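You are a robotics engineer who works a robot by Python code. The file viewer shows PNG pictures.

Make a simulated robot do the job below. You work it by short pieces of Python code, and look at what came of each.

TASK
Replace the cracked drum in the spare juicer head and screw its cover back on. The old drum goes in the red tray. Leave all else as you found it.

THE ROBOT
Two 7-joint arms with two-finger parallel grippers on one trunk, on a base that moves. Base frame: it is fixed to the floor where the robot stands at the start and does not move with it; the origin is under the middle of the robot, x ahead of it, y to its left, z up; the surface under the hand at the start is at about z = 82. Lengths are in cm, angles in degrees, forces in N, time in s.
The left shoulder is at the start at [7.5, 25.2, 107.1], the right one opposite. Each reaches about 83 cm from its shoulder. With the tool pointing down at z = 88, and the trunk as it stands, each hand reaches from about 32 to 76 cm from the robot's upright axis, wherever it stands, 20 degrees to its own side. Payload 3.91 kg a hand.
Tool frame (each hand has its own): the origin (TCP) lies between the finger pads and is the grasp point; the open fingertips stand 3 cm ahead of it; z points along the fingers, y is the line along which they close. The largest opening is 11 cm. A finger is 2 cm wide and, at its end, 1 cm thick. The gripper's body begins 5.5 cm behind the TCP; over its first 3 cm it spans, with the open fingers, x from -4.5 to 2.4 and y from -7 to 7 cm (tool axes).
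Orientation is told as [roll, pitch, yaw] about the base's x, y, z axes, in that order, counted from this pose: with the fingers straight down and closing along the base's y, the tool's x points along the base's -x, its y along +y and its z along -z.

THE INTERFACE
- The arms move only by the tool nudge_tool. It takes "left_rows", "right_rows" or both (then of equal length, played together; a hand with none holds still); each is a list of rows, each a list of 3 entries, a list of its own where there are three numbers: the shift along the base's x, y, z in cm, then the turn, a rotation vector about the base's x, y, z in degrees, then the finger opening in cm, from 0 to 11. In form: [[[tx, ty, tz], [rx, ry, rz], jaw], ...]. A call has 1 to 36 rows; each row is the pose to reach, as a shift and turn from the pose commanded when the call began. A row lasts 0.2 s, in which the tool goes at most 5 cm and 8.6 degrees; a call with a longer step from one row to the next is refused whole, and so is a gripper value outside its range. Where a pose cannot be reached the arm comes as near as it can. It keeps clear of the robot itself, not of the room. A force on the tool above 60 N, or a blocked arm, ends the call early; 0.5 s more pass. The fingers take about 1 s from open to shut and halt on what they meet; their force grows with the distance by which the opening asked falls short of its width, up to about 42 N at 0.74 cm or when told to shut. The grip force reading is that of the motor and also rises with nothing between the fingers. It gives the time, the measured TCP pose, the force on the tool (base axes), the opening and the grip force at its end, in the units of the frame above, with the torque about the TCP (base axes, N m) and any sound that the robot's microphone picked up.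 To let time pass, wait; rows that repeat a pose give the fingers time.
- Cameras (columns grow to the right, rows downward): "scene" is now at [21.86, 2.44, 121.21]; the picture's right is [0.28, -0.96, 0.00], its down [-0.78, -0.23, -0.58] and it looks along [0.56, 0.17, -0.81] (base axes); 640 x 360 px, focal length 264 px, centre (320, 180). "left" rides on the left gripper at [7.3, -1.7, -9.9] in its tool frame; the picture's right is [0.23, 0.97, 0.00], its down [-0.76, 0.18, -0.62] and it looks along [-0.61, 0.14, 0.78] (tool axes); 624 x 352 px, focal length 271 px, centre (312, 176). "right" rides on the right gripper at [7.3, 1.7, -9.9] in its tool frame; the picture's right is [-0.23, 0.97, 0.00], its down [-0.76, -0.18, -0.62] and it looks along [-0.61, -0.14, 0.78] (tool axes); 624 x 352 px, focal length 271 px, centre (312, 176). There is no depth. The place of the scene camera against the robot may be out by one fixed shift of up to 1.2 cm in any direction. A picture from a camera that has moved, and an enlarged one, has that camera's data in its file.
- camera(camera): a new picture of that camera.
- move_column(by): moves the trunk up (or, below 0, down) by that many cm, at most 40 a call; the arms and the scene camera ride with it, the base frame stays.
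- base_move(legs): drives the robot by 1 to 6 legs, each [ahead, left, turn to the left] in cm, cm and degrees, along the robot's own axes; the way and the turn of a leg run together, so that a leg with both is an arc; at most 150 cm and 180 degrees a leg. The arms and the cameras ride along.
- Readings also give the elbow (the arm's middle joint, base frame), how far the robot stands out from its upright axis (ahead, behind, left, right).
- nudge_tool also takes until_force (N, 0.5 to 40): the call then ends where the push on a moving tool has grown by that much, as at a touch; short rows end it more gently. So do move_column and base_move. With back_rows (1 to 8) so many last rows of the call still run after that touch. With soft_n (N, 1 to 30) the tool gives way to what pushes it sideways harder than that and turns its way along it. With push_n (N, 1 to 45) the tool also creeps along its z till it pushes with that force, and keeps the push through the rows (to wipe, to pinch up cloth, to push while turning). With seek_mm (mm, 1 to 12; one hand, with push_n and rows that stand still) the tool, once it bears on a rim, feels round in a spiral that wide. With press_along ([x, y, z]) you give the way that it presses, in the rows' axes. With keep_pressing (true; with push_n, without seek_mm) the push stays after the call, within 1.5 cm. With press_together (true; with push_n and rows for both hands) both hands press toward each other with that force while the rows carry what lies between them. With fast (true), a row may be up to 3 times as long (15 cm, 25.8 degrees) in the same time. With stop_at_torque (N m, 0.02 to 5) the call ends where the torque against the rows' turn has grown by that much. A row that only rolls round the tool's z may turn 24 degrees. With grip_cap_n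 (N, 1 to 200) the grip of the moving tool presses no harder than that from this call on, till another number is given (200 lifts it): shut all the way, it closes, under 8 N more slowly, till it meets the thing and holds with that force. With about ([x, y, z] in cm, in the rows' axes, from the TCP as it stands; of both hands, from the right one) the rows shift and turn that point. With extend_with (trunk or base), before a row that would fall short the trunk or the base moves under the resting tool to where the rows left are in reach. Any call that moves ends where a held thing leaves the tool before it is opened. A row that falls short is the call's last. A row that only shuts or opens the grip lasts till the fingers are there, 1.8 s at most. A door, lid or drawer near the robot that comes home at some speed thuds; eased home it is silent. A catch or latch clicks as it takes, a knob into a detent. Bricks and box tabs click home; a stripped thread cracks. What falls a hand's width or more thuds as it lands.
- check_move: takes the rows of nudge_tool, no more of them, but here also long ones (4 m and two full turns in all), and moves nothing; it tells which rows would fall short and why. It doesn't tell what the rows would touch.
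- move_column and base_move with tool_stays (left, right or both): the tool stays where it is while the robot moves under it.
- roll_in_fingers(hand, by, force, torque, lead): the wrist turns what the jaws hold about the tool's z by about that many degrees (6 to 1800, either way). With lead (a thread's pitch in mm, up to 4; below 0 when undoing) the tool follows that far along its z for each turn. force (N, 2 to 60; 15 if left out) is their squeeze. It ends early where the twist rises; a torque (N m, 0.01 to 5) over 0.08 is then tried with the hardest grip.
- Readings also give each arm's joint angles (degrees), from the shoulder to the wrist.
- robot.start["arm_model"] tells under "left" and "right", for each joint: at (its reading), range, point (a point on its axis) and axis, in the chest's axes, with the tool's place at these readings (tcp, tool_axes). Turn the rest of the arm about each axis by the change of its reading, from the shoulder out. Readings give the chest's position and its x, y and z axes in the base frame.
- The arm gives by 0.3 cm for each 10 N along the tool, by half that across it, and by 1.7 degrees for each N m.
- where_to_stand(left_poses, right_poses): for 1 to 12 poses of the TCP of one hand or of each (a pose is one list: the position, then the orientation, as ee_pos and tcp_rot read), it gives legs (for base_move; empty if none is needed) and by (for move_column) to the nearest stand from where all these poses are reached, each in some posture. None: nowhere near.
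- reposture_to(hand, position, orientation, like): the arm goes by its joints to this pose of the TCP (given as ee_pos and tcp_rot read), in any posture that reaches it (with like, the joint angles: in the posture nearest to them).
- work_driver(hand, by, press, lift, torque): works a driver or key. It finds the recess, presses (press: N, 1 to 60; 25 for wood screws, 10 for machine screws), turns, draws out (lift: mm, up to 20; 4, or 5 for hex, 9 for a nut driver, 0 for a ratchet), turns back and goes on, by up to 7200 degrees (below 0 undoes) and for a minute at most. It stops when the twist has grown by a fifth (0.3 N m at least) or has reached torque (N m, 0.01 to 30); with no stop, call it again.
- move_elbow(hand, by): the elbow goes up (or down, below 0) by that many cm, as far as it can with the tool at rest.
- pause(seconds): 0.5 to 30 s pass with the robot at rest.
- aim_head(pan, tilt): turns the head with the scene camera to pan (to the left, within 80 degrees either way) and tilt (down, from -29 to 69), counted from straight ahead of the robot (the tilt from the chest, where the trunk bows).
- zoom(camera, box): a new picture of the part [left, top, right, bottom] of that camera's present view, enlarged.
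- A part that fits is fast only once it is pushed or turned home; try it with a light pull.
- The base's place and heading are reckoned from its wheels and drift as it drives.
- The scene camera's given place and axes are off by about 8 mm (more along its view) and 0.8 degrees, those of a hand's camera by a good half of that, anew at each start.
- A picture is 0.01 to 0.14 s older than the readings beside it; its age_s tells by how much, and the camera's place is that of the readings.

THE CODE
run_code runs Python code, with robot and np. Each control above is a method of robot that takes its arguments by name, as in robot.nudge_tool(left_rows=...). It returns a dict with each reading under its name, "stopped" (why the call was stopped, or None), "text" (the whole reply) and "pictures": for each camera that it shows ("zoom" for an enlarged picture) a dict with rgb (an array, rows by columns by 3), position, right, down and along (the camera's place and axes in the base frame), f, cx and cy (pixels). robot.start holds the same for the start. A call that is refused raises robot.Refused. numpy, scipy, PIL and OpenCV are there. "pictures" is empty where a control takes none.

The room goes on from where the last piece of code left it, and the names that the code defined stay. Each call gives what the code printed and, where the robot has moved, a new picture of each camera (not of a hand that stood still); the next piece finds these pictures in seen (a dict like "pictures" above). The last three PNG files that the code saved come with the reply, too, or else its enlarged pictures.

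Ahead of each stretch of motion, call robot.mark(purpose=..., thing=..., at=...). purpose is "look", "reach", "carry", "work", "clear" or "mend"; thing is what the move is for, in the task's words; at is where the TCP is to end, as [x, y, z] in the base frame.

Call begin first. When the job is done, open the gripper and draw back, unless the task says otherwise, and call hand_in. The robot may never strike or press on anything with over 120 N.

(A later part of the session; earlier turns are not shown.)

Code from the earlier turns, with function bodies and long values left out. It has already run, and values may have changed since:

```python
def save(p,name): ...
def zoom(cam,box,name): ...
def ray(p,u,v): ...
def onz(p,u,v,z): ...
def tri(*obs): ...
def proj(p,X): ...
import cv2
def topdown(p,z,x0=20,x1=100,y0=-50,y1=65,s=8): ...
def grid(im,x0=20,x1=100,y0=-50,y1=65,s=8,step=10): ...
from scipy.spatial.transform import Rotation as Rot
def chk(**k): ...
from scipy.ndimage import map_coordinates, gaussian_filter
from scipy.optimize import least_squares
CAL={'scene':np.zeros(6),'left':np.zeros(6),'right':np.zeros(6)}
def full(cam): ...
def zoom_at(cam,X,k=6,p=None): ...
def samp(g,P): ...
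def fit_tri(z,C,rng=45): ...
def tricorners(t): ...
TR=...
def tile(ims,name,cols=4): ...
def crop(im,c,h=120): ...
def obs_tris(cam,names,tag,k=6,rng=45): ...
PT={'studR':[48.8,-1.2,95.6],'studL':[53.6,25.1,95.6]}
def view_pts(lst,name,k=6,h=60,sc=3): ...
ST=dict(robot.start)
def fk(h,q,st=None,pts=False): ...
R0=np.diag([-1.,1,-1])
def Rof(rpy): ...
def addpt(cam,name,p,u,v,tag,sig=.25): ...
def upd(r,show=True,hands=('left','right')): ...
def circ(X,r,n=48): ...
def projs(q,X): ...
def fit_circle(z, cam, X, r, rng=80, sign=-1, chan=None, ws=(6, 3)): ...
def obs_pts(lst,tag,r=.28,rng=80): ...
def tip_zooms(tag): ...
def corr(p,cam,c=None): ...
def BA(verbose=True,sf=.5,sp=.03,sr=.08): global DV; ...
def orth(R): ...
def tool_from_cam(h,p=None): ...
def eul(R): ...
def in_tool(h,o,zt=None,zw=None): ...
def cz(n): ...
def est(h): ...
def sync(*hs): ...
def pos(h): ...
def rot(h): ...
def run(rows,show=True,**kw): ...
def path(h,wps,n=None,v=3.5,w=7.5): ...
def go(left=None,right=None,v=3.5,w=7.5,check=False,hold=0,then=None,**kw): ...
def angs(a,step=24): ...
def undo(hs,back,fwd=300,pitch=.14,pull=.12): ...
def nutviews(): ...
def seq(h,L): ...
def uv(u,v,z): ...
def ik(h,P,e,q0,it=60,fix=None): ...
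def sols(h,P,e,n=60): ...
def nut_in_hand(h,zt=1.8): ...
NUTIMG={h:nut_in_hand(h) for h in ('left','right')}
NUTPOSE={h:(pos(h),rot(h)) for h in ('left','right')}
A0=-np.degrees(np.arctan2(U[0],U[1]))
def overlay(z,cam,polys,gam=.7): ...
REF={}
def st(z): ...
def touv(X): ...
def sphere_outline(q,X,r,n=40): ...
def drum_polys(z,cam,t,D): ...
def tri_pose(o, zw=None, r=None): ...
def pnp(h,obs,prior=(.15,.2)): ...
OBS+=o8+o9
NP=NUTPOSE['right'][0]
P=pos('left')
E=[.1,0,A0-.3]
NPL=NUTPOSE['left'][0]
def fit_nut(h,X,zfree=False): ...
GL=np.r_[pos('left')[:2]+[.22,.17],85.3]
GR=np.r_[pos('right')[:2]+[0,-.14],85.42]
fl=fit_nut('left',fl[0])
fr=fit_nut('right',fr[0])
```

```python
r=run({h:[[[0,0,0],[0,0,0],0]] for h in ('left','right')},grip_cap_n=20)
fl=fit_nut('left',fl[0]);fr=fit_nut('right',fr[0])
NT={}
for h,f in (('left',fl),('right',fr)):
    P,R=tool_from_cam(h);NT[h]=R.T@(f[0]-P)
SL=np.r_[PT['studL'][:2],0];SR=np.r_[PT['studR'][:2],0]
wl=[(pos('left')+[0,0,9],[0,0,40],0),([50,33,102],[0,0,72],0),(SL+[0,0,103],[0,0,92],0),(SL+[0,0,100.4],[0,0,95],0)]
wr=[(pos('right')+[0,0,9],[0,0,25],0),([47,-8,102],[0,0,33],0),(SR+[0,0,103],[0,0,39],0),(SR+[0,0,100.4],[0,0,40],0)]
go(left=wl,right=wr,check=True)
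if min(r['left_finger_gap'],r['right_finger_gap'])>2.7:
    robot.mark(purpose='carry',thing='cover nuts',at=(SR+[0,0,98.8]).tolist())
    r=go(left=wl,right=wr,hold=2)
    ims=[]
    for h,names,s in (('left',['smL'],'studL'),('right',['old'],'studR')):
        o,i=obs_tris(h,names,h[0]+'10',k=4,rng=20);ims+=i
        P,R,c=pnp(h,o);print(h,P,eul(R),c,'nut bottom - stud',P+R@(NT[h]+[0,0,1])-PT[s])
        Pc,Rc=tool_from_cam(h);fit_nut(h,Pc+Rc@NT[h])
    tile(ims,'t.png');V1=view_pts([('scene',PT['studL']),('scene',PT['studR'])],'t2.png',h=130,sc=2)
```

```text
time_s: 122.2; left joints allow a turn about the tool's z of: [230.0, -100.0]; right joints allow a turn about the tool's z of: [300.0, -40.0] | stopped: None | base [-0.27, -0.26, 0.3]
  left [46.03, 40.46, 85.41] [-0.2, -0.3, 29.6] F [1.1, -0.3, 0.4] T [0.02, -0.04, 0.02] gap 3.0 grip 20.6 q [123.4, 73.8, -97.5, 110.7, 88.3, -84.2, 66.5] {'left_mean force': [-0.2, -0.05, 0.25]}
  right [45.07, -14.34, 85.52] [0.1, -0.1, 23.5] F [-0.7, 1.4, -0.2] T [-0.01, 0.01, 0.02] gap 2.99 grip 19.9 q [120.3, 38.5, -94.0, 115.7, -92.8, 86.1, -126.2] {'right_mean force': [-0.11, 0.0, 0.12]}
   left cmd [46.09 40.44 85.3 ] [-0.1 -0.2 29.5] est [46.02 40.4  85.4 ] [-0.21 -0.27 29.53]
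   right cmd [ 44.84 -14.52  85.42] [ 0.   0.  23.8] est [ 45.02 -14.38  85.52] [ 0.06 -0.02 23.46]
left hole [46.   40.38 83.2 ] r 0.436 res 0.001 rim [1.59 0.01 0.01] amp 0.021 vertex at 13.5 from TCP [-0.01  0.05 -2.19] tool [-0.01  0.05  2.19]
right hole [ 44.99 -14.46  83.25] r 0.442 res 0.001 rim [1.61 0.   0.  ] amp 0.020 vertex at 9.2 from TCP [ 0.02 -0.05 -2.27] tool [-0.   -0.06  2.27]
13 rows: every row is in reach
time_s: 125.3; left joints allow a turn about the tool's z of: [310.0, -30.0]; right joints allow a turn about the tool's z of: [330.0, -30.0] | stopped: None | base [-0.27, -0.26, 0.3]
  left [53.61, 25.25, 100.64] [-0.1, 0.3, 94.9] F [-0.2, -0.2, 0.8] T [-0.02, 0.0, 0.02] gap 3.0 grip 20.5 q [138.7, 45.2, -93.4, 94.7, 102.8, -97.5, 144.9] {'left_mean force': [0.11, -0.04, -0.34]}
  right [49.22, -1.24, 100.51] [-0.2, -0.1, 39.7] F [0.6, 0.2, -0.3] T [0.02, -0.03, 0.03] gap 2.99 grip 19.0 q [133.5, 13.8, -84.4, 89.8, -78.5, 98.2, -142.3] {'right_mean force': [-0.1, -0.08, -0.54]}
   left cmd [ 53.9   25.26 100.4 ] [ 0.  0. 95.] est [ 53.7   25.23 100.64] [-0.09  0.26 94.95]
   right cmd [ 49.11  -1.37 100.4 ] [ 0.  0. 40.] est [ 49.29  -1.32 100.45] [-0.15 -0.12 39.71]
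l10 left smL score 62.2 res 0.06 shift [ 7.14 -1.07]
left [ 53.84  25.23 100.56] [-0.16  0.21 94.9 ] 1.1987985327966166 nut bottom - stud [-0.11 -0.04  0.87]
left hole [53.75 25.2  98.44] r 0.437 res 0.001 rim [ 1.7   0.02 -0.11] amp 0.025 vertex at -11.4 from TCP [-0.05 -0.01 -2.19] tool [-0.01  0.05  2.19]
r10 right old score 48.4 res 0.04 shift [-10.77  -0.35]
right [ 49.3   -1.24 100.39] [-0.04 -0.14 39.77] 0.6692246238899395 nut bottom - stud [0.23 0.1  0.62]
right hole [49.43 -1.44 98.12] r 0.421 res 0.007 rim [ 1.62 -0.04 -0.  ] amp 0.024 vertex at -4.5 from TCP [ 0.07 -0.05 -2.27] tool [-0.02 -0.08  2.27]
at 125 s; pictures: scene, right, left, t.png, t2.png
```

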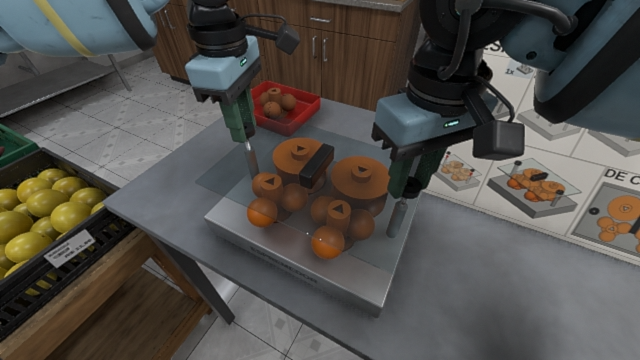

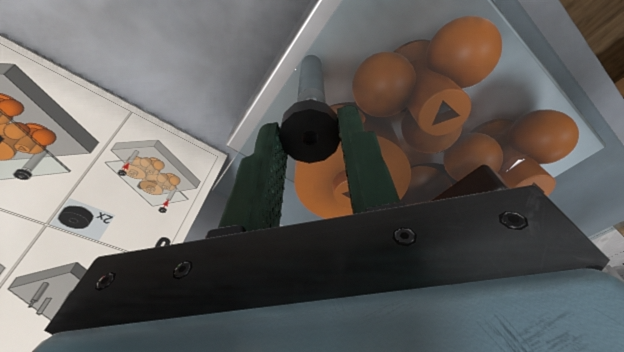

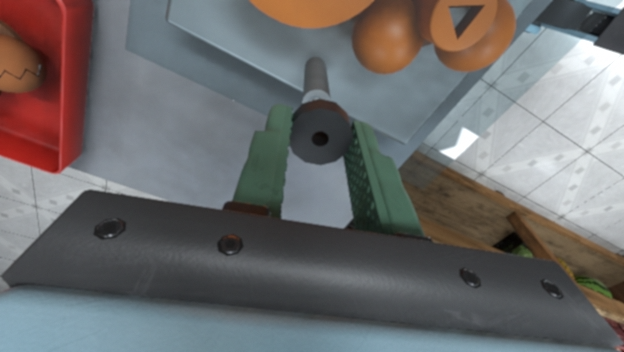

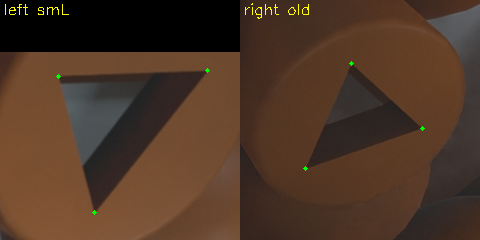

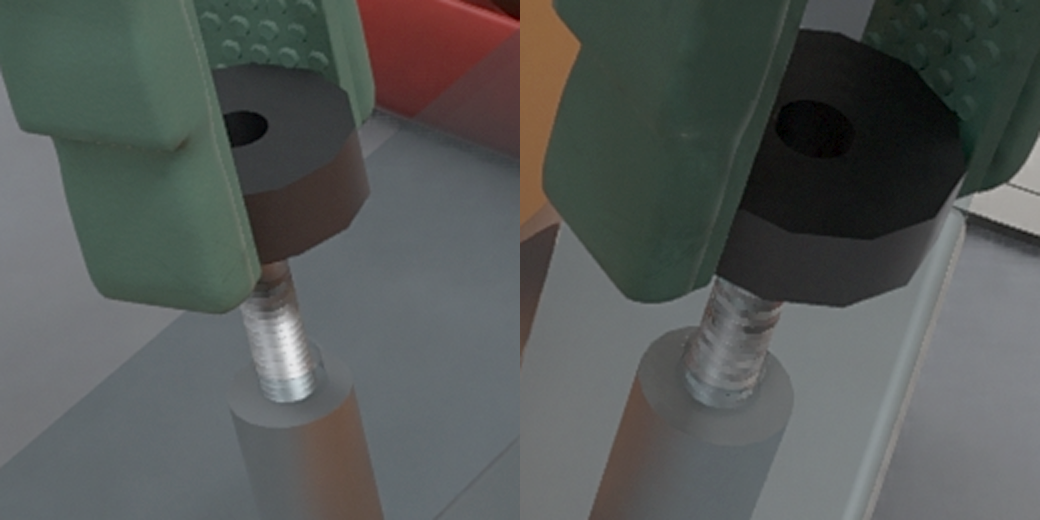

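```python
TR['old']=list(np.array(TR['old'])+[.02,-.04,0,-.08,0])
def nut_off(tag):
    out={}
    for h,names,s in (('left',['smL'],'studL'),('right',['old'],'studR')):
        o,i=obs_tris(h,names,tag,k=4,rng=20)
        P,R,c=pnp(h,o);out[h]=P+R@(NT[h]+[0,0,1])-PT[s];print(h,P,eul(R),c,'nut bottom - stud',out[h])
    return out
r=go(left=[(pos('left')+[.11,.04,-.6],[.1,-.1,95],0)],right=[(pos('right')+[-.22,-.05,-.35],[0,.1,40],0)],v=.5)
off=nut_off('x')
ims=[]
for h,s in (('left','studL'),('right','studR')):
    zt=PT[s][2]+off[h][2]+1;X=np.r_[PT[s][:2],zt]
    ref=[a for a in OBS if a['tag']=='s2' and a['name']==s][0];Xs=onz(corr(ref['p'],'scene'),*ref['C'][0],PT[s][2])
    ims.append(overlay(zoom_at('scene',PT[s],6),'scene',[circ(np.r_[Xs[:2],zt],.44),circ(np.r_[Xs[:2],zt],1.6),circ(np.r_[Xs[:2],94.15],.9)]))
tile(ims,'t.png',2)
```

```text
time_s: 126.9; left joints allow a turn about the tool's z of: [310.0, -30.0]; right joints allow a turn about the tool's z of: [330.0, -30.0] | stopped: None | base [-0.27, -0.26, 0.3]
  left [53.95, 25.11, 99.95] [0.4, -0.2, 95.3] F [-0.5, 1.0, 3.9] T [0.05, 0.0, 0.0] gap 3.0 grip 20.2 q [138.2, 44.7, -93.6, 94.2, 102.6, -97.6, 145.2] {}
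  right [49.02, -1.24, 100.17] [-0.2, -0.1, 39.7] F [1.3, 0.2, -0.5] T [0.03, -0.01, -0.01] gap 2.99 grip 19.8 q [134.0, 14.1, -85.5, 90.7, -78.0, 97.2, -141.9] {}
   left cmd [54.01 25.3  99.8 ] [ 0.1 -0.1 95. ] est [ 53.93  25.18 100.01] [ 0.37 -0.17 95.26]
   right cmd [ 48.89  -1.42 100.05] [-0.   0.1 40. ] est [ 49.02  -1.31 100.06] [-0.18 -0.14 39.7 ]
x left smL score 63.3 res 0.09 shift [3.68 9.17]
left [ 53.96  25.19 100.  ] [ 0.25 -0.12 95.24] 0.883002553732716 nut bottom - stud [-0.   -0.07  0.32]
x right old score 51.5 res 0.05 shift [-2.1  -5.11]
right [ 49.06  -1.33 100.01] [-0.14 -0.21 39.71] 0.2024039881939821 nut bottom - stud [0.   0.   0.24]
at 127 s; pictures: scene, right, left, t.png
```

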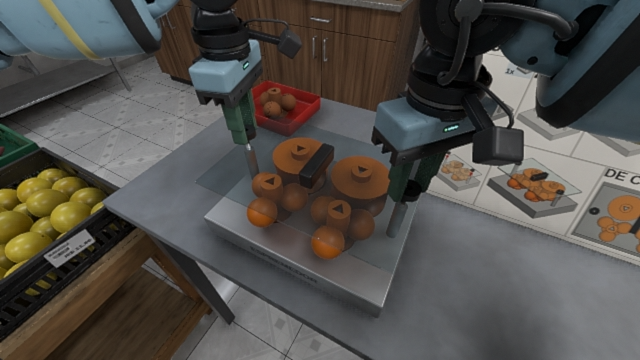

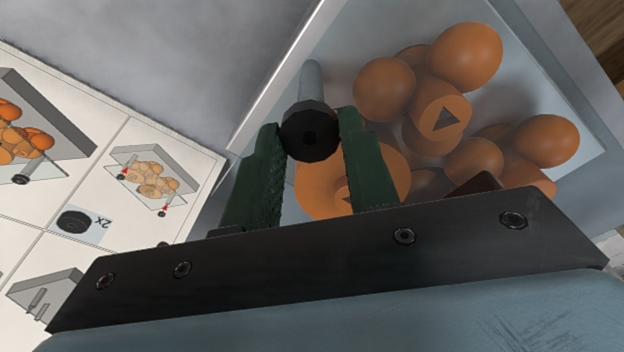

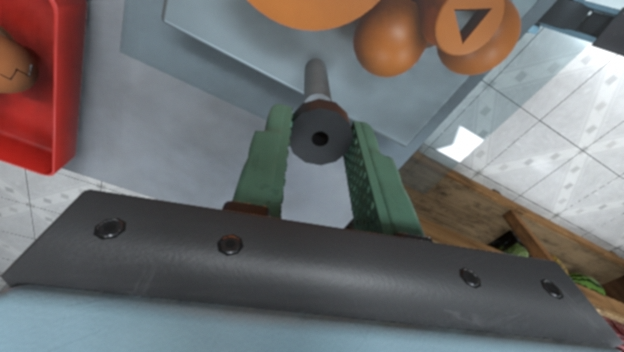

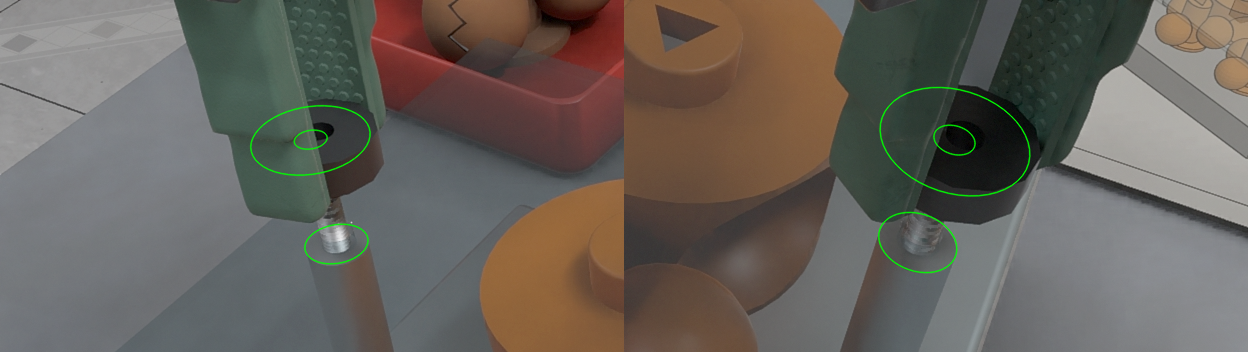

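```python
def scene_now():
    oo,ii=obs_tris('scene',['old','smL','bigR','bigL'],'sx',rng=25);oo=[o for o in oo if o['res']<.2 and o['s']>25]
    def f(d):
        r=[((projs(corr(o['p'],'scene',CAL['scene']+np.r_[d,0]),tricorners(TR[o['name']]))-o['C'])/6).ravel()/.1 for o in oo]
        return np.concatenate(r+[d/np.array([.15]*3+[.2]*3)])
    return np.r_[least_squares(f,np.zeros(6)).x,0]
d=scene_now();print(d);ims=[]
CAL['sx']=CAL['scene']+d
for h,s in (('left','studL'),('right','studR')):
    zt=PT[s][2]+off[h][2]+1;X=PT[s];z=zoom_at('scene',PT[s],6)
    z2=dict(z);z2['rgb']=cv2.resize(np.asarray(z['rgb']).astype(np.uint8)[92:268,164:476],None,fx=2,fy=2,interpolation=cv2.INTER_CUBIC);z2['f']=z['f']*2;z2['cx']=(z['cx']-164)*2;z2['cy']=(z['cy']-92)*2
    ims.append(overlay(z2,'sx',[circ(np.r_[X[:2],zt],.44),circ(np.r_[X[:2],zt],1.6),circ(np.r_[X[:2],94.1],.9)]))
del CAL['sx']
for h,s in (('left','studL'),('right','studR')):
    X=PT[s];ims.append(overlay(zoom_at(h,X-[0,0,2],2.5),h,[circ(np.r_[X[:2],94.1],.9),circ(np.r_[X[:2],87.1],.9)]))
    Pc,Rc=tool_from_cam(h);print(Pc,eul(Rc));fit_nut(h,Pc+Rc@NT[h])
tile(ims,'t.png',2)
```

```text
sx scene old score 45.5 res 0.07 shift [-4.84 -4.85]
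sx scene smL score 65.1 res 0.04 shift [-2.2  -3.89]
sx scene bigR score 62.8 res 0.03 shift [-4.84 -3.13]
sx scene bigL score 68.9 res 0.10 shift [-2.53 -2.49]
[ 0.09  0.07 -0.21 -0.03  0.   -0.03  0.  ]
[ 53.9   25.25 100.07] [ 0.34 -0.14 95.21]
left hole [53.84 25.26 97.87] r 0.438 res 0.001 rim [ 1.7   0.01 -0.11] amp 0.024 vertex at -11.3 from TCP [-0.07  0.   -2.19] tool [-0.01  0.05  2.19]
[49.02 -1.39 99.96] [-0.16 -0.17 39.71]
right hole [49.09 -1.42 97.69] r 0.432 res 0.009 rim [ 1.62 -0.02 -0.01] amp 0.021 vertex at -3.9 from TCP [ 0.07 -0.04 -2.27] tool [-0.02 -0.07  2.27]
at 127 s; pictures: t.png
```

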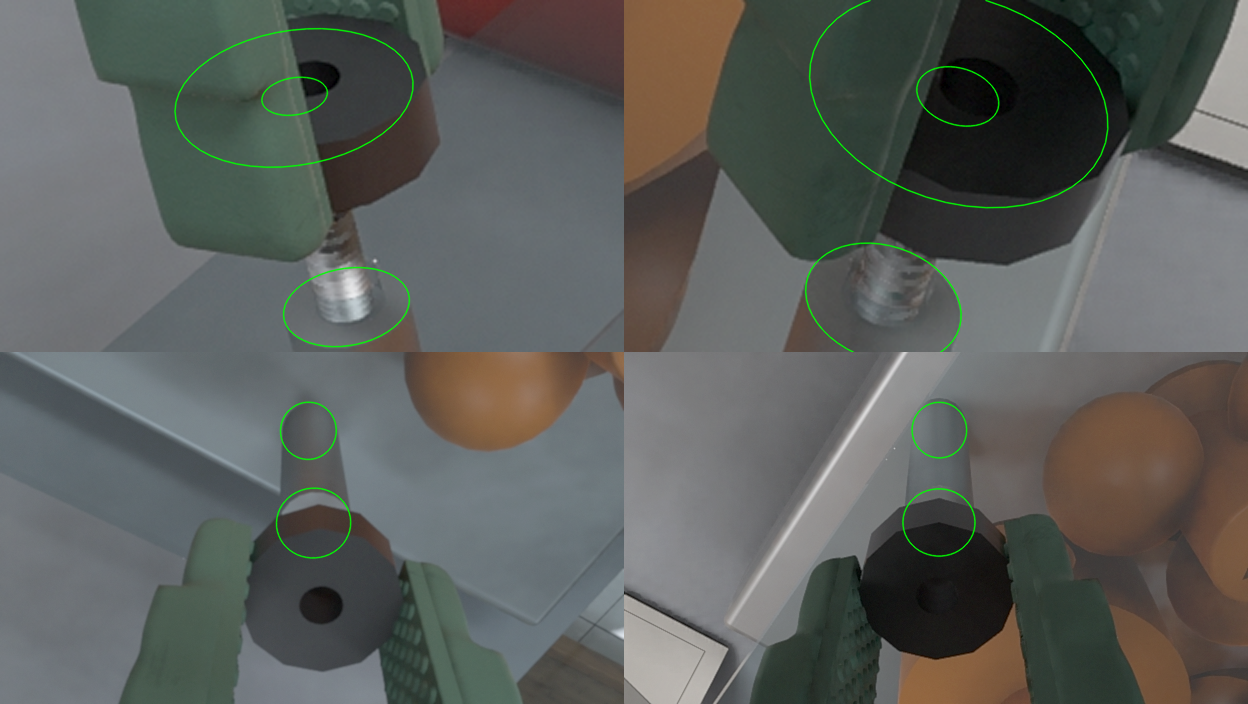

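```python
def poly12(X,vert,r=1.6): return np.array([np.array(X)+r*np.array([np.cos(a),np.sin(a),0]) for a in np.radians(vert+30*np.arange(12))])
def rim_fit(z,cam,X,sector=75,c=None):
    q=corr(z,cam,c);g=gaussian_filter(np.log(np.asarray(z['rgb']).astype(float).mean(-1)+8),1)
    away=np.degrees(np.arctan2(*(X-q['position'])[1::-1]));A=np.radians(away+np.arange(-sector,sector+.1,1.));rs=np.arange(1.35,1.85,.004);W=[]
    for a in A:
        e=np.array([np.cos(a),np.sin(a),0]);pr=samp(g,projs(q,X+rs[:,None]*e));d=abs(pr[8:]-pr[:-8]);w=np.clip(d-.7*d.max(),0,None);W.append((X+e*(w*rs[4:-4]).sum()/w.sum())[:2])
    W=np.array(W)
    def f(x):
        D_=W-X[:2];a=(np.degrees(np.arctan2(D_[:,1],D_[:,0]))-x[1])%30-15
        return np.linalg.norm(D_,axis=1)*np.cos(np.radians(a))/np.cos(np.radians(15))-x[0]
    s=min((least_squares(f,[1.6,v],loss='cauchy',f_scale=.01) for v in (0,8,15,22)),key=lambda s:s.cost)
    return np.round(s.x,3).tolist(),round(np.median(abs(s.fun)),4)
for h in ('left','right'):
    Pc,Rc=tool_from_cam(h)
    for nm,z,zt in (('off',NUTIMG[h],1.76),('now',zoom_at(h,Pc+Rc@NT[h],4),NT[h][2])):
        P,R=tool_from_cam(h,z);X=P+R@np.array([0,0,zt])
        z2=dict(z);z2['rgb']=60*np.log(np.asarray(z['rgb']).astype(float)+8)
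        Xc,rr,pts,s,res=fit_circle(z2,h,X,.43,rng=20,sign=-1 if (h,nm)==('right','off') else 1)
        print(h,nm,'tool',R.T@(Xc-P),'hole r %.4f res %.4f'%(rr,res),'rim',rim_fit(z,h,Xc,55))
for o in OBS:
    if o['tag'] in('l1','l2','r1','r2','l3','r3') and o['name'].startswith('stud'):
        X=onz(corr(o['p'],o['cam']),*o['C'][0],96.49);print(o['tag'],fit_circle(o['p'],o['cam'],X,.3,5)[1])
r=robot.camera(camera='left');print(r.keys())
```

```text
left off tool [ 0.04 -0.    1.76] hole r 0.4216 res 0.0015 rim ([1.587, 14.264], np.float64(0.0018))
left now tool [-0.01  0.05  2.19] hole r 0.4343 res 0.0015 rim ([1.642, 20.431], np.float64(0.0045))
right off tool [0.14 0.07 1.76] hole r 0.3709 res 0.0127 rim ([1.616, 13.621], np.float64(0.0213))
right now tool [-0.02 -0.07  2.27] hole r 0.4309 res 0.0080 rim ([1.629, 25.065], np.float64(0.0037))
l1 0.30728297054097026
r1 0.3049930413531691
l2 0.3072475407744683
r2 0.30284295810641226
l3 0.30383404580021567
r3 0.29948165274179767
dict_keys(['stopped', 'text', 'taken', 'pictures'])
at 127 s; pictures: 457_zoom.png, 460_zoom.png
```

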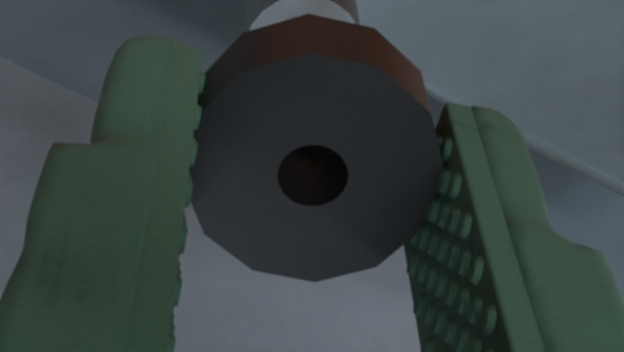

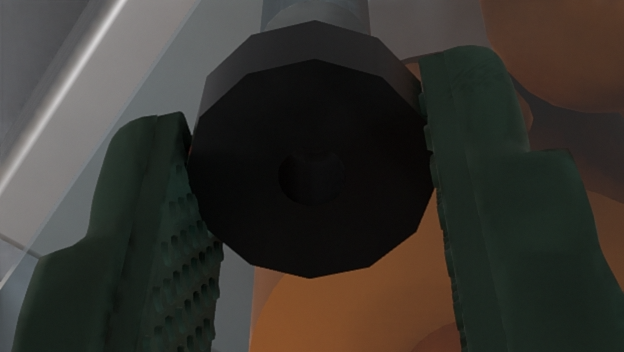

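```python
NT={'left':np.array([.17,0,1.9]),'right':np.array([.16,-.01,2.0])}
robot.mark(purpose='carry',thing='cover nuts',at=(SR+[0,0,98.7]).tolist())
r=run({'left':[[[-.02,.08,.1],[0,0,0],0],[[-.06,.2,.15],[0,0,0],0]]+[[[-.06,.2,.15],[0,0,0],0]]*2,'right':[[[.08,.03,.03],[0,0,0],0],[[.15,.06,.05],[0,0,0],0]]+[[[.15,.06,.05],[0,0,0],0]]*2})
def scene_check():
    d=scene_now();ims=[];CAL['sx']=CAL['scene']+d
    for h,s in (('left','studL'),('right','studR')):
        zt=PT[s][2]+off[h][2]+1;X=PT[s];z=zoom_at('scene',PT[s],6)
        z2=dict(z);z2['rgb']=cv2.resize(np.asarray(z['rgb']).astype(np.uint8)[92:268,164:476],None,fx=2,fy=2,interpolation=cv2.INTER_CUBIC);z2['f']=z['f']*2;z2['cx']=(z['cx']-164)*2;z2['cy']=(z['cy']-92)*2
        ims.append(overlay(z2,'sx',[circ(np.r_[X[:2],zt],.425),circ(np.r_[X[:2],zt],1.6),circ(np.r_[X[:2],94.1],.9)]))
    del CAL['sx'];tile(ims,'t.png',2)
off=nut_off('x');scene_check()
```

```text
time_s: 127.8; left joints allow a turn about the tool's z of: [310.0, -30.0]; right joints allow a turn about the tool's z of: [330.0, -30.0] | stopped: None | base [-0.27, -0.26, 0.3]
  left [54.0, 25.45, 99.97] [0.2, 0.0, 95.0] F [-0.1, 0.2, -0.2] T [0.01, 0.0, 0.02] gap 3.0 grip 20.2 q [138.2, 45.2, -93.5, 94.5, 102.5, -97.4, 144.8] {'left_mean force': [-0.05, 0.06, -0.52]}
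  right [49.2, -1.26, 100.1] [-0.2, 0.0, 39.7] F [0.2, 0.5, -1.2] T [-0.02, -0.02, 0.04] gap 2.99 grip 20.0 q [133.9, 14.0, -85.5, 90.3, -78.1, 97.3, -142.2] {'right_mean force': [0.1, -0.06, -0.06]}
   left cmd [53.95 25.5  99.95] [ 0.1 -0.1 95. ] est [54.   25.44 99.95] [ 0.17 -0.   95.04]
   right cmd [ 49.04  -1.36 100.1 ] [-0.   0.1 40. ] est [ 49.19  -1.35 100.09] [-0.15 -0.04 39.75]
x left smL score 64.1 res 0.07 shift [-1.8  -4.32]
left [53.97 25.45 99.97] [ 0.12 -0.02 95.08] 0.8412555601052878 nut bottom - stud [0.08 0.02 0.58]
x right old score 48.7 res 0.05 shift [-2.11 -5.52]
right [ 49.24  -1.33 100.05] [-0.09 -0.1  39.79] 0.5431879473928891 nut bottom - stud [ 0.02 -0.07  0.56]
sx scene old score 46.0 res 0.06 shift [-5.34 -4.93]
sx scene smL score 64.8 res 0.04 shift [-2.69 -3.95]
sx scene bigR score 63.0 res 0.06 shift [-5.31 -3.3 ]
sx scene bigL score 68.0 res 0.09 shift [-2.99 -2.62]
at 128 s; pictures: scene, t.png
```

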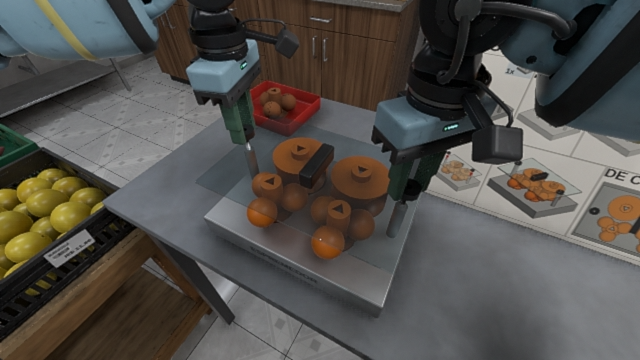

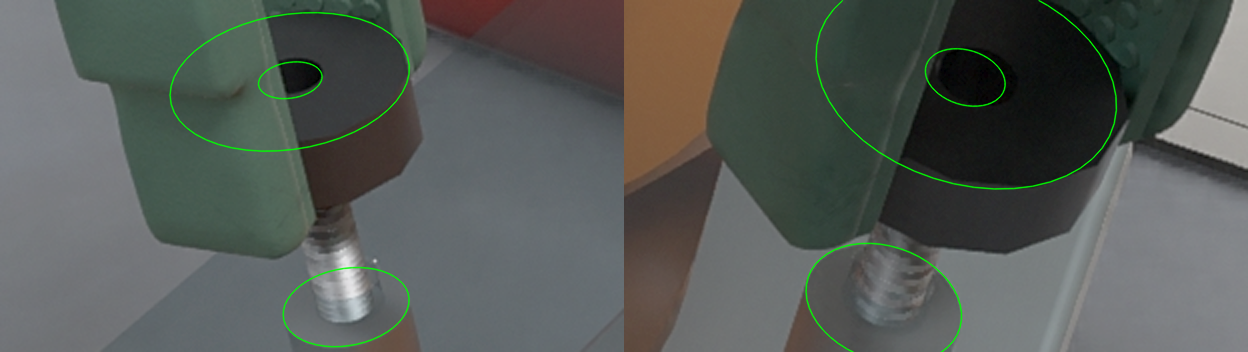

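```python
r=go(left=[(pos('left')+[-.06,-.01,-.2],[.05,-.05,95],0),(pos('left')+[-.07,-.02,-1.6],[0,0,95],0)],right=[(pos('right')+[0,.07,-.2],[0,.1,40],0),(pos('right')+[0,.07,-1.6],[0,.1,40],0)],v=.22,hold=2,until_force=7)
off=nut_off('x');V1=nutviews()
```

```text
time_s: 130.4; left joints allow a turn about the tool's z of: [310.0, -30.0]; right joints allow a turn about the tool's z of: [330.0, -30.0] | stopped: None | base [-0.27, -0.26, 0.3]
  left [53.88, 25.48, 98.55] [0.2, 0.0, 95.0] F [-1.3, -0.3, 0.2] T [0.03, 0.05, 0.03] gap 2.94 grip 19.6 q [136.7, 45.7, -93.8, 95.6, 101.3, -96.1, 145.2] {'left_mean force': [-0.47, 0.05, 0.25]}
  right [49.11, -1.17, 98.63] [-0.2, -0.1, 39.7] F [0.1, 0.3, -0.7] T [0.03, 0.01, -0.02] gap 3.0 grip 20.2 q [132.6, 14.1, -86.3, 91.1, -79.3, 96.1, -141.8] {'right_mean force': [0.18, -0.36, -0.5]}
   left cmd [53.88 25.48 98.35] [ 0.  0. 95.] est [53.88 25.46 98.57] [ 0.21 -0.01 95.04]
   right cmd [49.04 -1.29 98.5 ] [ 0.   0.1 40. ] est [49.19 -1.16 98.67] [-0.14 -0.14 39.7 ]
x left smL score 72.6 res 0.08 shift [5.91 3.73]
left [53.89 25.43 98.5 ] [ 0.12 -0.01 95.09] 1.1778203883041796 nut bottom - stud [-0.   -0.01 -0.89]
x right old score 47.4 res 0.06 shift [4.59 9.26]
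right [49.22 -1.2  98.55] [-0.1  -0.12 39.72] 0.7065904442333792 nut bottom - stud [ 0.    0.06 -0.95]
at 130 s; pictures: scene, right, left, t2.png
```

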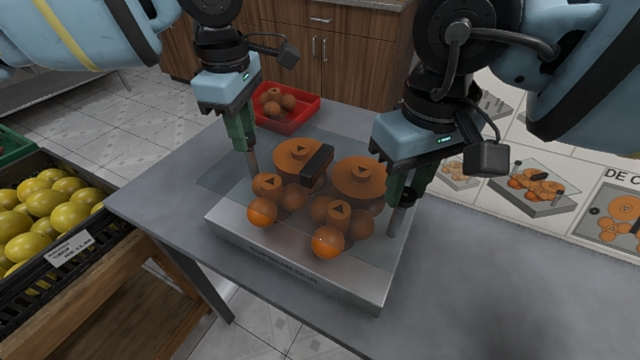

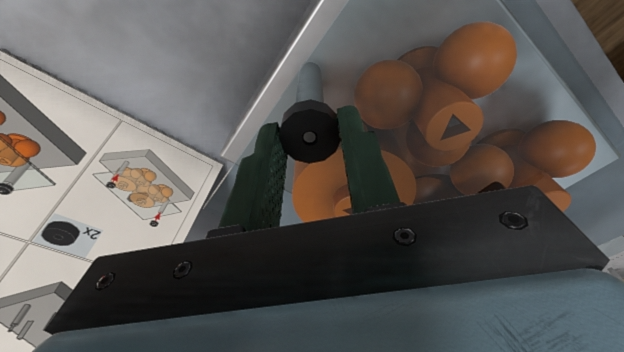

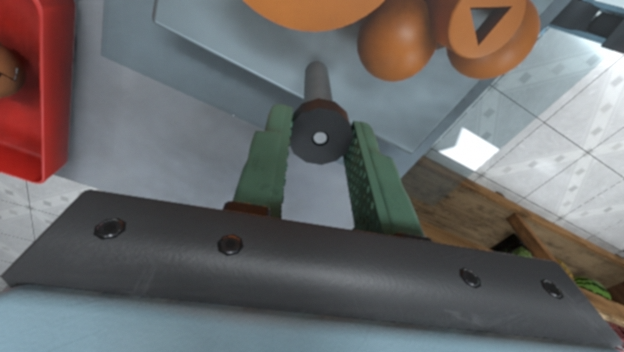

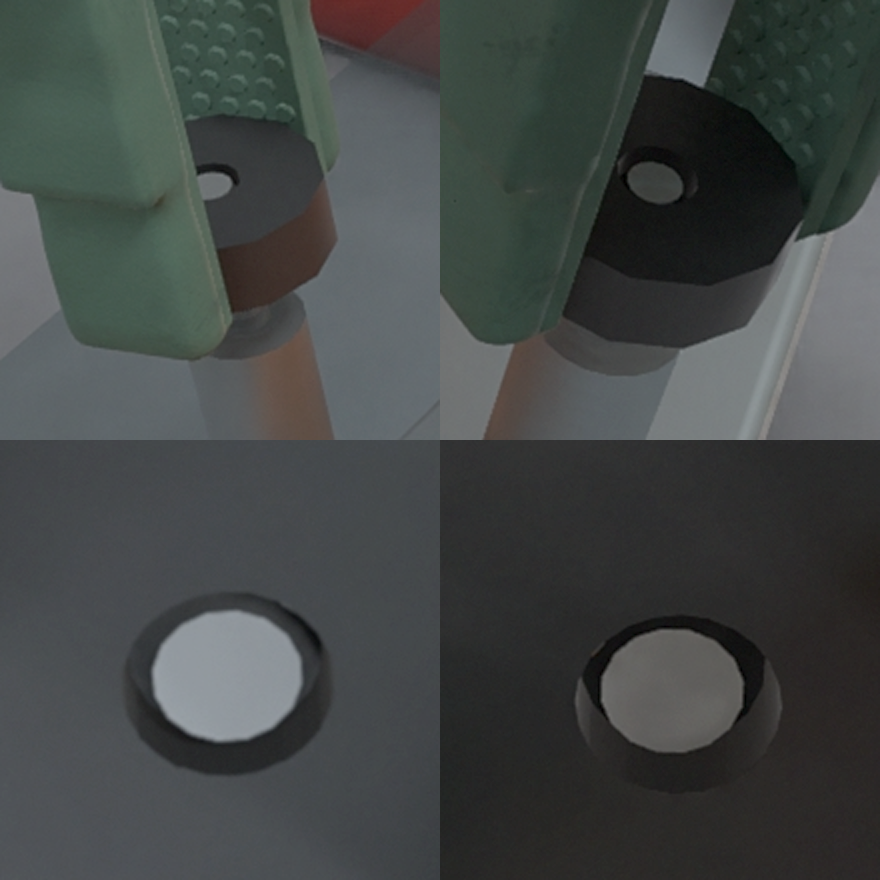

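```python
robot.mark(purpose='work',thing='cover nuts',at=(SR+[0,0,98.1]).tolist())
rows={};AX={}
for h,press,dy in (('left',.12,0),('right',.2,-.04)):
    e=(rot(h).as_matrix()@R0)@np.array([NT[h][0],0,0]);e[2]=0;AX[h]=(pos(h)+e+[0,dy,0])[:2];x=[]
    for a in angs(-300,20):
        k=min(1,abs(a)/30);d=e-Rot.from_euler('z',a,degrees=True).apply(e)+[0,dy*k,-press*k+.15*a/360]
        x.append([d.tolist(),[0,0,float(a)],0])
    rows[h]=x+[x[-1]]*2
r=run(rows,stop_at_torque=.3)
print(AX);V1=nutviews()
```

```text
time_s: 134.5; left joints allow a turn about the tool's z of: [10.0, -330.0]; right joints allow a turn about the tool's z of: [30.0, -330.0] | stopped: None | base [-0.27, -0.26, 0.3]
  left [53.73, 25.31, 98.37] [0.1, 0.3, 155.0] F [-0.1, 0.6, 3.0] T [-0.01, -0.01, -0.01] gap 2.86 grip 20.3 q [128.2, 45.8, -82.2, 96.3, 96.1, -101.6, -153.7] {'left_mean force': [0.61, 1.15, 2.76]}
  right [49.0, -1.13, 98.4] [-0.1, 0.2, 99.6] F [2.3, -1.2, 2.9] T [-0.03, 0.03, 0.04] gap 2.89 grip 20.1 q [154.5, 9.9, -114.8, 91.4, -56.7, 73.7, 149.7] {'right_mean force': [1.43, -0.1, 3.67]}
   left cmd [53.74 25.39 98.11] [  0.   0. 155.] est [53.73 25.37 98.37] [  0.07   0.31 154.91]
   right cmd [48.89 -1.28 98.17] [  0.    0.1 100. ] est [49.07 -1.19 98.34] [-0.1   0.14 99.6 ]
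{'left': array([53.9 , 25.32]), 'right': array([48.92, -1.44])}
at 135 s; pictures: scene, right, left, t2.png
```

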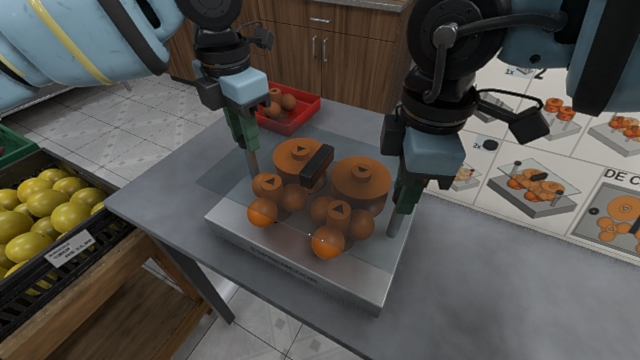

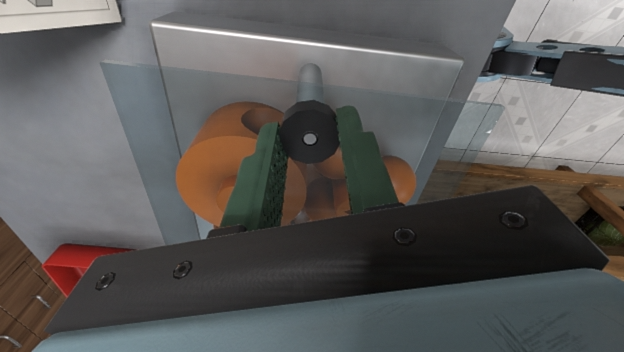

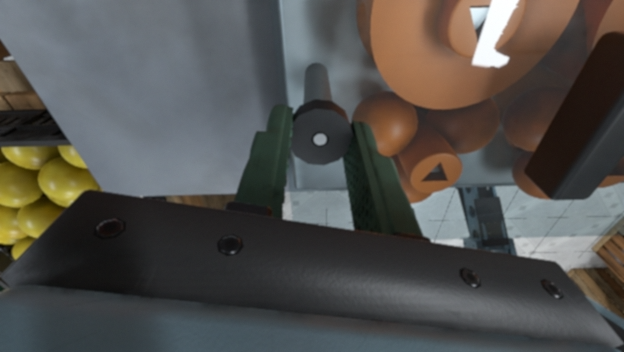

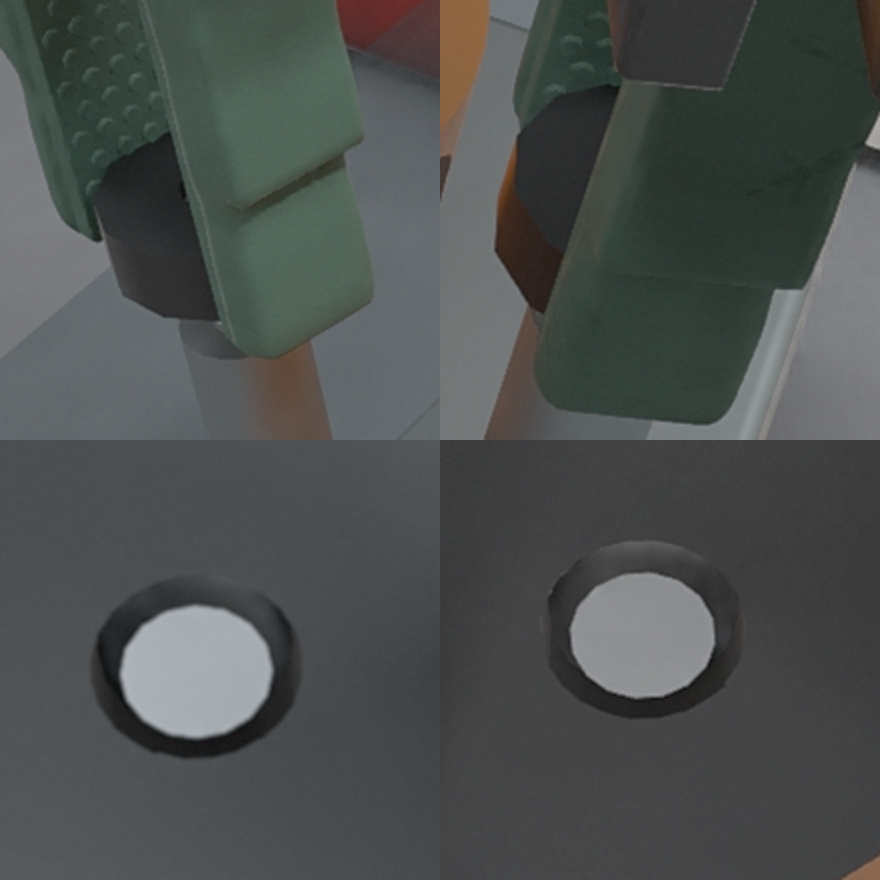

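```python
AX['right']=np.array([49.05,-1.41]);AX['left']=np.array([53.9,25.31])
DONE={'left':300,'right':300};YAW={'left':-205.,'right':-260.}
def regrip(back,dz=0):
    rows={};fb=angs(max(back.values()))/max(back.values())
    for h,b in back.items():
        d=np.r_[AX[h]-pos(h)[:2],dz]
        rows[h]=[[[0,0,0],[0,0,0],4.1]]+[[(d*f).tolist(),[0,0,float(b*f)],4.1] for f in fb]+[[d.tolist(),[0,0,float(b)],0]]
        YAW[h]+=b
    return run(rows,show=False)
def screw(hs,a,step=20,tq=.25):
    x=[[[0,0,float(.15*t/360)],[0,0,float(t)],0] for t in angs(-a,step)]
    r=run({h:x+[x[-1]]*2 for h in hs},stop_at_torque=tq)
    for h in hs:
        d=(YAW[h]-r[h+'_tcp_rot'][2]+20)%360-20;YAW[h]-=d;DONE[h]+=d
    print(DONE,YAW);return r
regrip({'left':300,'right':300},dz=.05)
r=screw(['left','right'],300)
V1=nutviews()
```

```text
time_s: 143.3; left joints allow a turn about the tool's z of: [10.0, -330.0]; right joints allow a turn about the tool's z of: [30.0, -330.0] | stopped: None | base [-0.27, -0.26, 0.3]
  left [53.93, 25.19, 98.17] [0.2, 0.2, 155.1] F [0.9, -0.9, 0.2] T [0.01, 0.01, -0.01] gap 3.1 grip 20.6 q [127.5, 45.5, -81.9, 95.9, 95.7, -101.6, -153.6] {'left_mean force': [0.96, -0.55, 0.33]}
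  right [49.15, -1.2, 98.24] [0.1, 0.0, 99.8] F [-2.5, 1.8, 0.5] T [-0.04, -0.06, 0.03] gap 3.08 grip 19.8 q [152.7, 10.5, -113.3, 91.3, -58.3, 74.9, 150.3] {'right_mean force': [-2.39, 1.15, 0.33]}
   left cmd [53.9  25.31 98.03] [  0.   0. 155.] est [53.86 25.22 98.18] [  0.19   0.17 155.08]
   right cmd [49.05 -1.41 98.1 ] [  0.    0.1 100. ] est [49.17 -1.32 98.23] [ 0.16 -0.02 99.67]
{'left': 599.9, 'right': 600.2} {'left': -204.89999999999998, 'right': -260.2}
at 143 s; pictures: scene, t2.png
```

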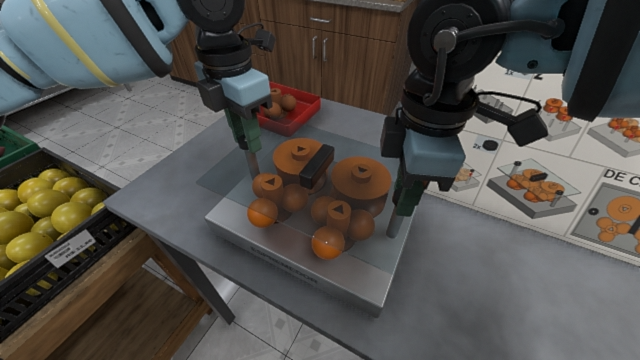

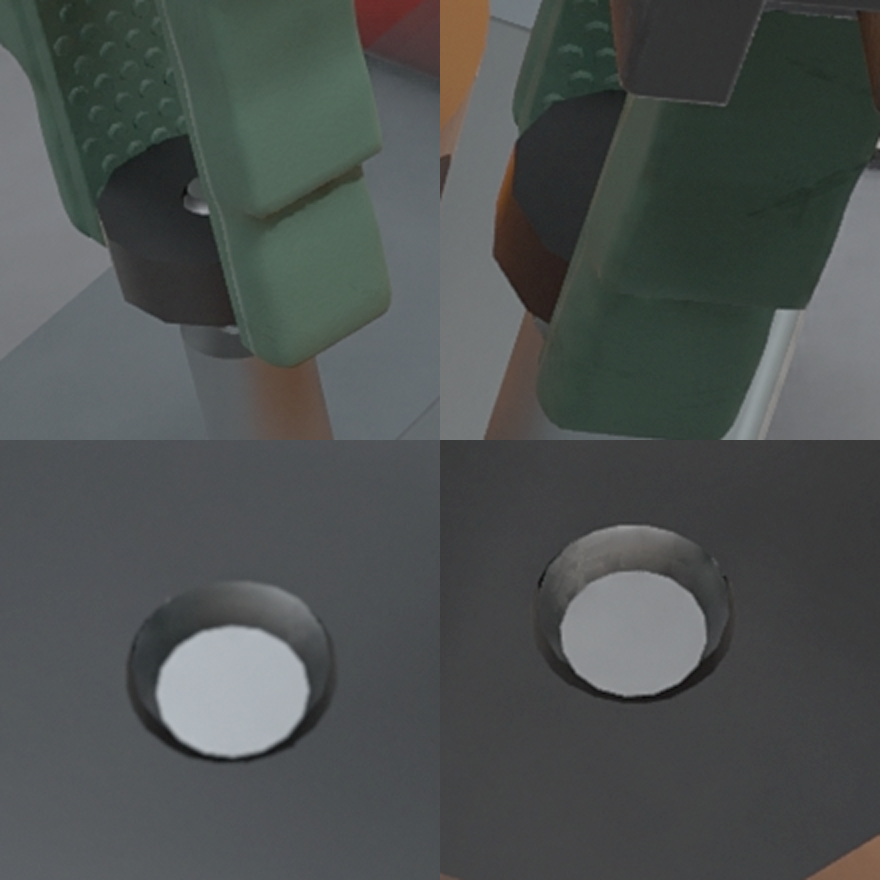

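```python
AX['right']=np.array([49.02,-1.39])
regrip({'left':300,'right':300},dz=.04)
r=screw(['left','right'],300)
V1=nutviews()
```

```text
time_s: 152.1; left joints allow a turn about the tool's z of: [10.0, -330.0]; right joints allow a turn about the tool's z of: [30.0, -330.0] | stopped: None | base [-0.27, -0.26, 0.3]
  left [53.92, 25.25, 98.09] [0.1, 0.2, 155.1] F [3.5, 1.9, -0.2] T [-0.08, 0.01, 0.03] gap 3.1 grip 20.4 q [128.1, 45.6, -82.3, 96.0, 95.9, -101.5, -153.7] {'left_mean force': [3.41, 2.17, -0.09]}
  right [49.1, -1.53, 98.09] [0.0, 0.1, 99.5] F [-2.6, -6.2, 0.5] T [-0.03, -0.04, 0.04] gap 2.92 grip 18.3 q [153.0, 10.9, -113.1, 91.7, -58.6, 75.1, 150.6] {'right_mean force': [-2.61, -6.55, 0.84]}
   left cmd [53.9  25.31 97.95] [  0.   0. 155.] est [53.87 25.24 98.06] [  0.09   0.23 155.09]
   right cmd [49.02 -1.39 98.02] [  0.    0.1 100. ] est [49.13 -1.56 98.1 ] [ 0.04  0.12 99.53]
{'left': 899.9, 'right': 900.5} {'left': -204.89999999999998, 'right': -260.5}
at 152 s; pictures: scene, t2.png
```

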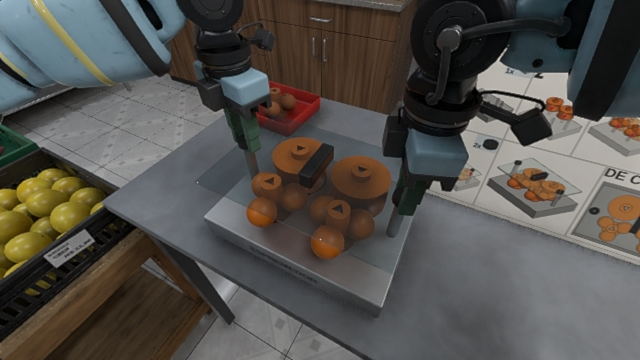

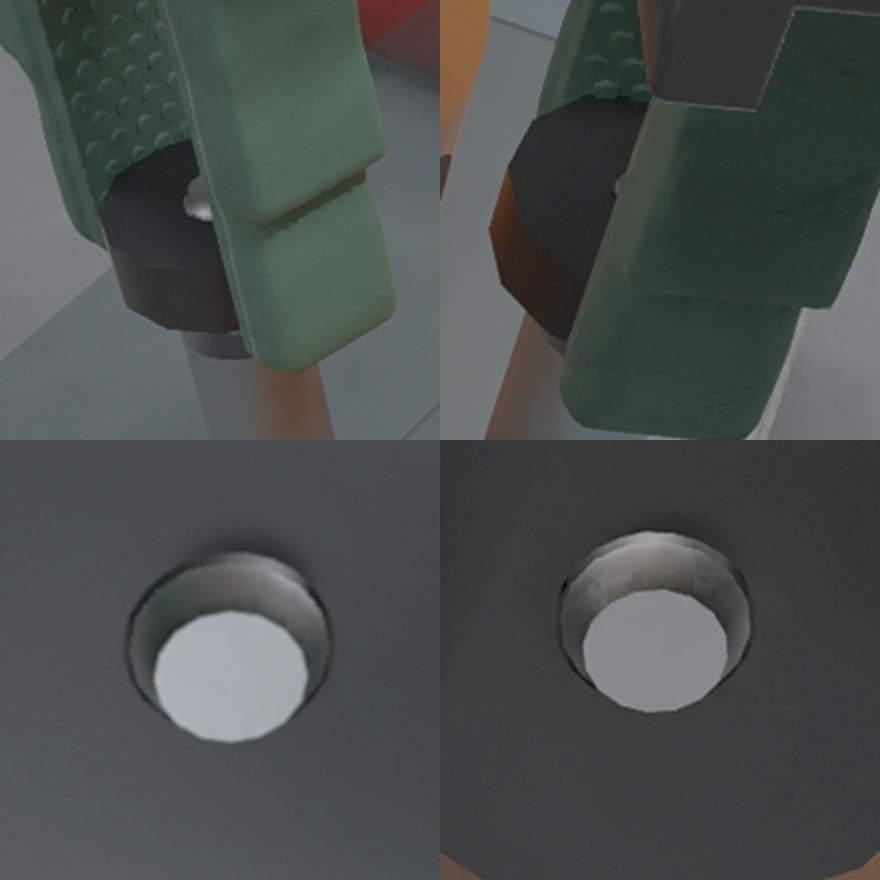

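```python
o2,i2=obs_pts([('left','studL')],'x',r=.3,rng=40);o3,i3=obs_pts([('right','studR')],'x',r=.3,rng=40)
print(in_tool('left',o2[0],zw=PT['studL'][2]),in_tool('right',o3[0],zw=PT['studR'][2]))
def moved():
    oo,ii=obs_tris('scene',['old','smL','bigR','bigL'],'s4',rng=25)
    for o in oo:
        ref=[a for a in OBS if a['tag']=='s2' and a['name']==o['name']][0];print(o['name'],tri_pose(o,93.88)[0]-tri_pose(ref,93.88)[0])
    tile(ii,'t.png')
moved();print(ST['chest position'],ST['chest axes'])
```

```text
x left studL [53.81 25.24 96.49] r 0.303 score 16.8 res 0.001
x right studR [49.13 -1.42 96.5 ] r 0.303 score 15.6 res 0.001
[[-0.02 -0.    1.53]] [[-0.18 -0.01  1.6 ]]
s4 scene old score 45.1 res 0.08 shift [-5.03 -4.76]
s4 scene smL score 66.2 res 0.04 shift [-2.47 -3.94]
s4 scene bigR score 56.1 res 0.05 shift [-5.07 -3.28]
s4 scene bigL score 75.8 res 0.06 shift [-2.78 -2.49]
old [ 0.03 -0.05  0.    0.02]
smL [ 0.   -0.01  0.   -0.01]
bigR [ 0.   -0.01  0.    0.1 ]
bigL [ 0.   -0.01  0.   -0.07]
[5.83, -0.1, 108.24] [[0.8517, 0.0002, -0.524], [0.0001, 1.0, 0.0005], [0.524, -0.0004, 0.8517]]
at 152 s; pictures: t.png
```

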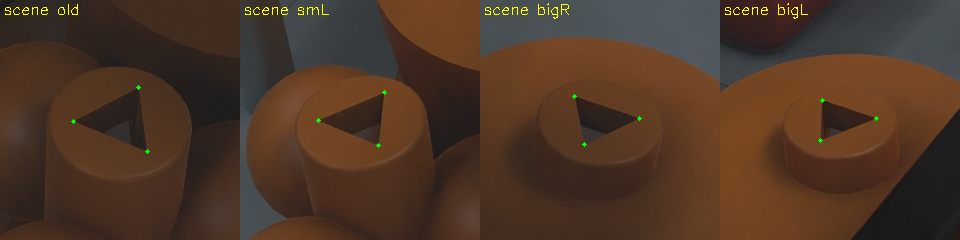

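```python
def nut_state(h):
    s='studL' if h=='left' else 'studR'
    z=zoom_at(h,PT[s]);X,rr,_,_,_=fit_circle(z,h,PT[s],.3,40)
    z=zoom_at(h,X-[0,0,.3],4);best=None
    for dz in np.arange(.1,.5,.02):
        (r_,v),res=rim_fit(z,h,X-[0,0,dz],55)
        if best is None or abs(r_-1.6)<best[0]: best=(abs(r_-1.6),dz,v%30,res)
    print(h,'stud stands %.2f over nut; vertex %.1f; res %.3f'%best[1:]);return best[1:3]
back={}
for h,top in (('left',105),('right',48)):
    dz,v=nut_state(h);y=top-(top-(v+15))%30;cy=(rot(h).as_euler('xyz',degrees=True)[2]-YAW[h]+180)%360-180+YAW[h];YAW[h]=cy;back[h]=y-cy
print(back)
def regrip(back,dz=0,**kw):
    rows={};fb=angs(max(back.values()))/max(back.values())
    for h,b in back.items():
        d=np.r_[AX[h]-pos(h)[:2],dz]
        rows[h]=[[[0,0,0],[0,0,0],4.1]]+[[(d*f).tolist(),[0,0,float(b*f)],4.1] for f in np.r_[fb,1]]+[[d.tolist(),[0,0,float(b)],0]]
        YAW[h]+=b
    return run(rows,**kw)
AX['left']=np.array([53.93,25.32])
regrip(back,grip_cap_n=28)
r=screw(['left','right'],280,step=12,tq=.25)
for h in ('left','right'): nut_state(h)
V1=nutviews()
```

```text
left stud stands 0.24 over nut; vertex 26.5; res 0.001
right stud stands 0.22 over nut; vertex 1.5; res 0.003
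{'left': np.float64(306.457), 'right': np.float64(306.545)}
time_s: 157.0; left joints allow a turn about the tool's z of: [320.0, -20.0]; right joints allow a turn about the tool's z of: [340.0, -20.0] | stopped: None | base [-0.27, -0.26, 0.3]
  left [53.91, 25.27, 98.06] [0.4, -0.1, 101.5] F [-0.1, -1.3, 0.2] T [0.03, 0.0, -0.03] gap 3.0 grip 24.2 q [136.9, 45.5, -94.7, 95.6, 101.5, -95.3, 151.7] {'left_mean force': [-0.08, 0.05, 0.02]}
  right [49.15, -1.22, 98.11] [0.0, -0.2, 46.6] F [0.0, -0.1, -0.7] T [-0.02, 0.0, -0.04] gap 2.99 grip 24.1 q [130.9, 14.2, -84.8, 91.6, -80.8, 96.9, -148.2] {'right_mean force': [0.1, -0.14, -0.09]}
   left cmd [53.93 25.32 97.95] [  0.     0.   101.46] est [53.93 25.3  98.08] [  0.37  -0.07 101.46]
   right cmd [49.02 -1.39 98.02] [ 0.    0.1  46.55] est [49.17 -1.23 98.04] [ 0.05 -0.18 46.55]
time_s: 161.3; left joints allow a turn about the tool's z of: [120.0, -220.0]; right joints allow a turn about the tool's z of: [140.0, -220.0]; stopped in row 19 (right hand): the torque grew by the amount asked; the commanded pose is now the measured one | stopped: stopped in row 19 (right hand): the torque grew by the amount asked; the commanded pose is now the measured one | base [-0.27, -0.26, 0.3]
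  left [53.8, 25.32, 98.02] [0.4, -0.2, -100.2] F [0.0, 0.1, 0.2] T [-0.08, -0.02, -0.13] gap 2.88 grip 24.1 q [129.0, 45.8, -84.0, 96.3, 96.4, -100.4, -48.9] {}
  right [49.09, -1.26, 98.0] [-0.1, 0.1, -155.4] F [-0.8, 0.4, -0.2] T [0.01, 0.01, -0.26] gap 2.88 grip 24.1 q [141.7, 14.0, -99.0, 91.7, -70.4, 85.6, 50.8] {}
   left cmd [53.82 25.33 98.1 ] [   0.32   -0.12 -100.17] est [53.82 25.33 98.1 ] [   0.32   -0.12 -100.17]
   right cmd [49.14 -1.39 98.06] [  -0.09    0.01 -155.43] est [49.14 -1.39 98.06] [  -0.09    0.01 -155.43]
{'left': np.float64(1101.557), 'right': np.float64(1102.445)} {'left': np.float64(-100.19999999999999), 'right': np.float64(-155.4)}
left stud stands 0.26 over nut; vertex 13.3; res 0.016
right stud stands 0.28 over nut; vertex 2.6; res 0.002
at 161 s; pictures: scene, right, left, t2.png
```

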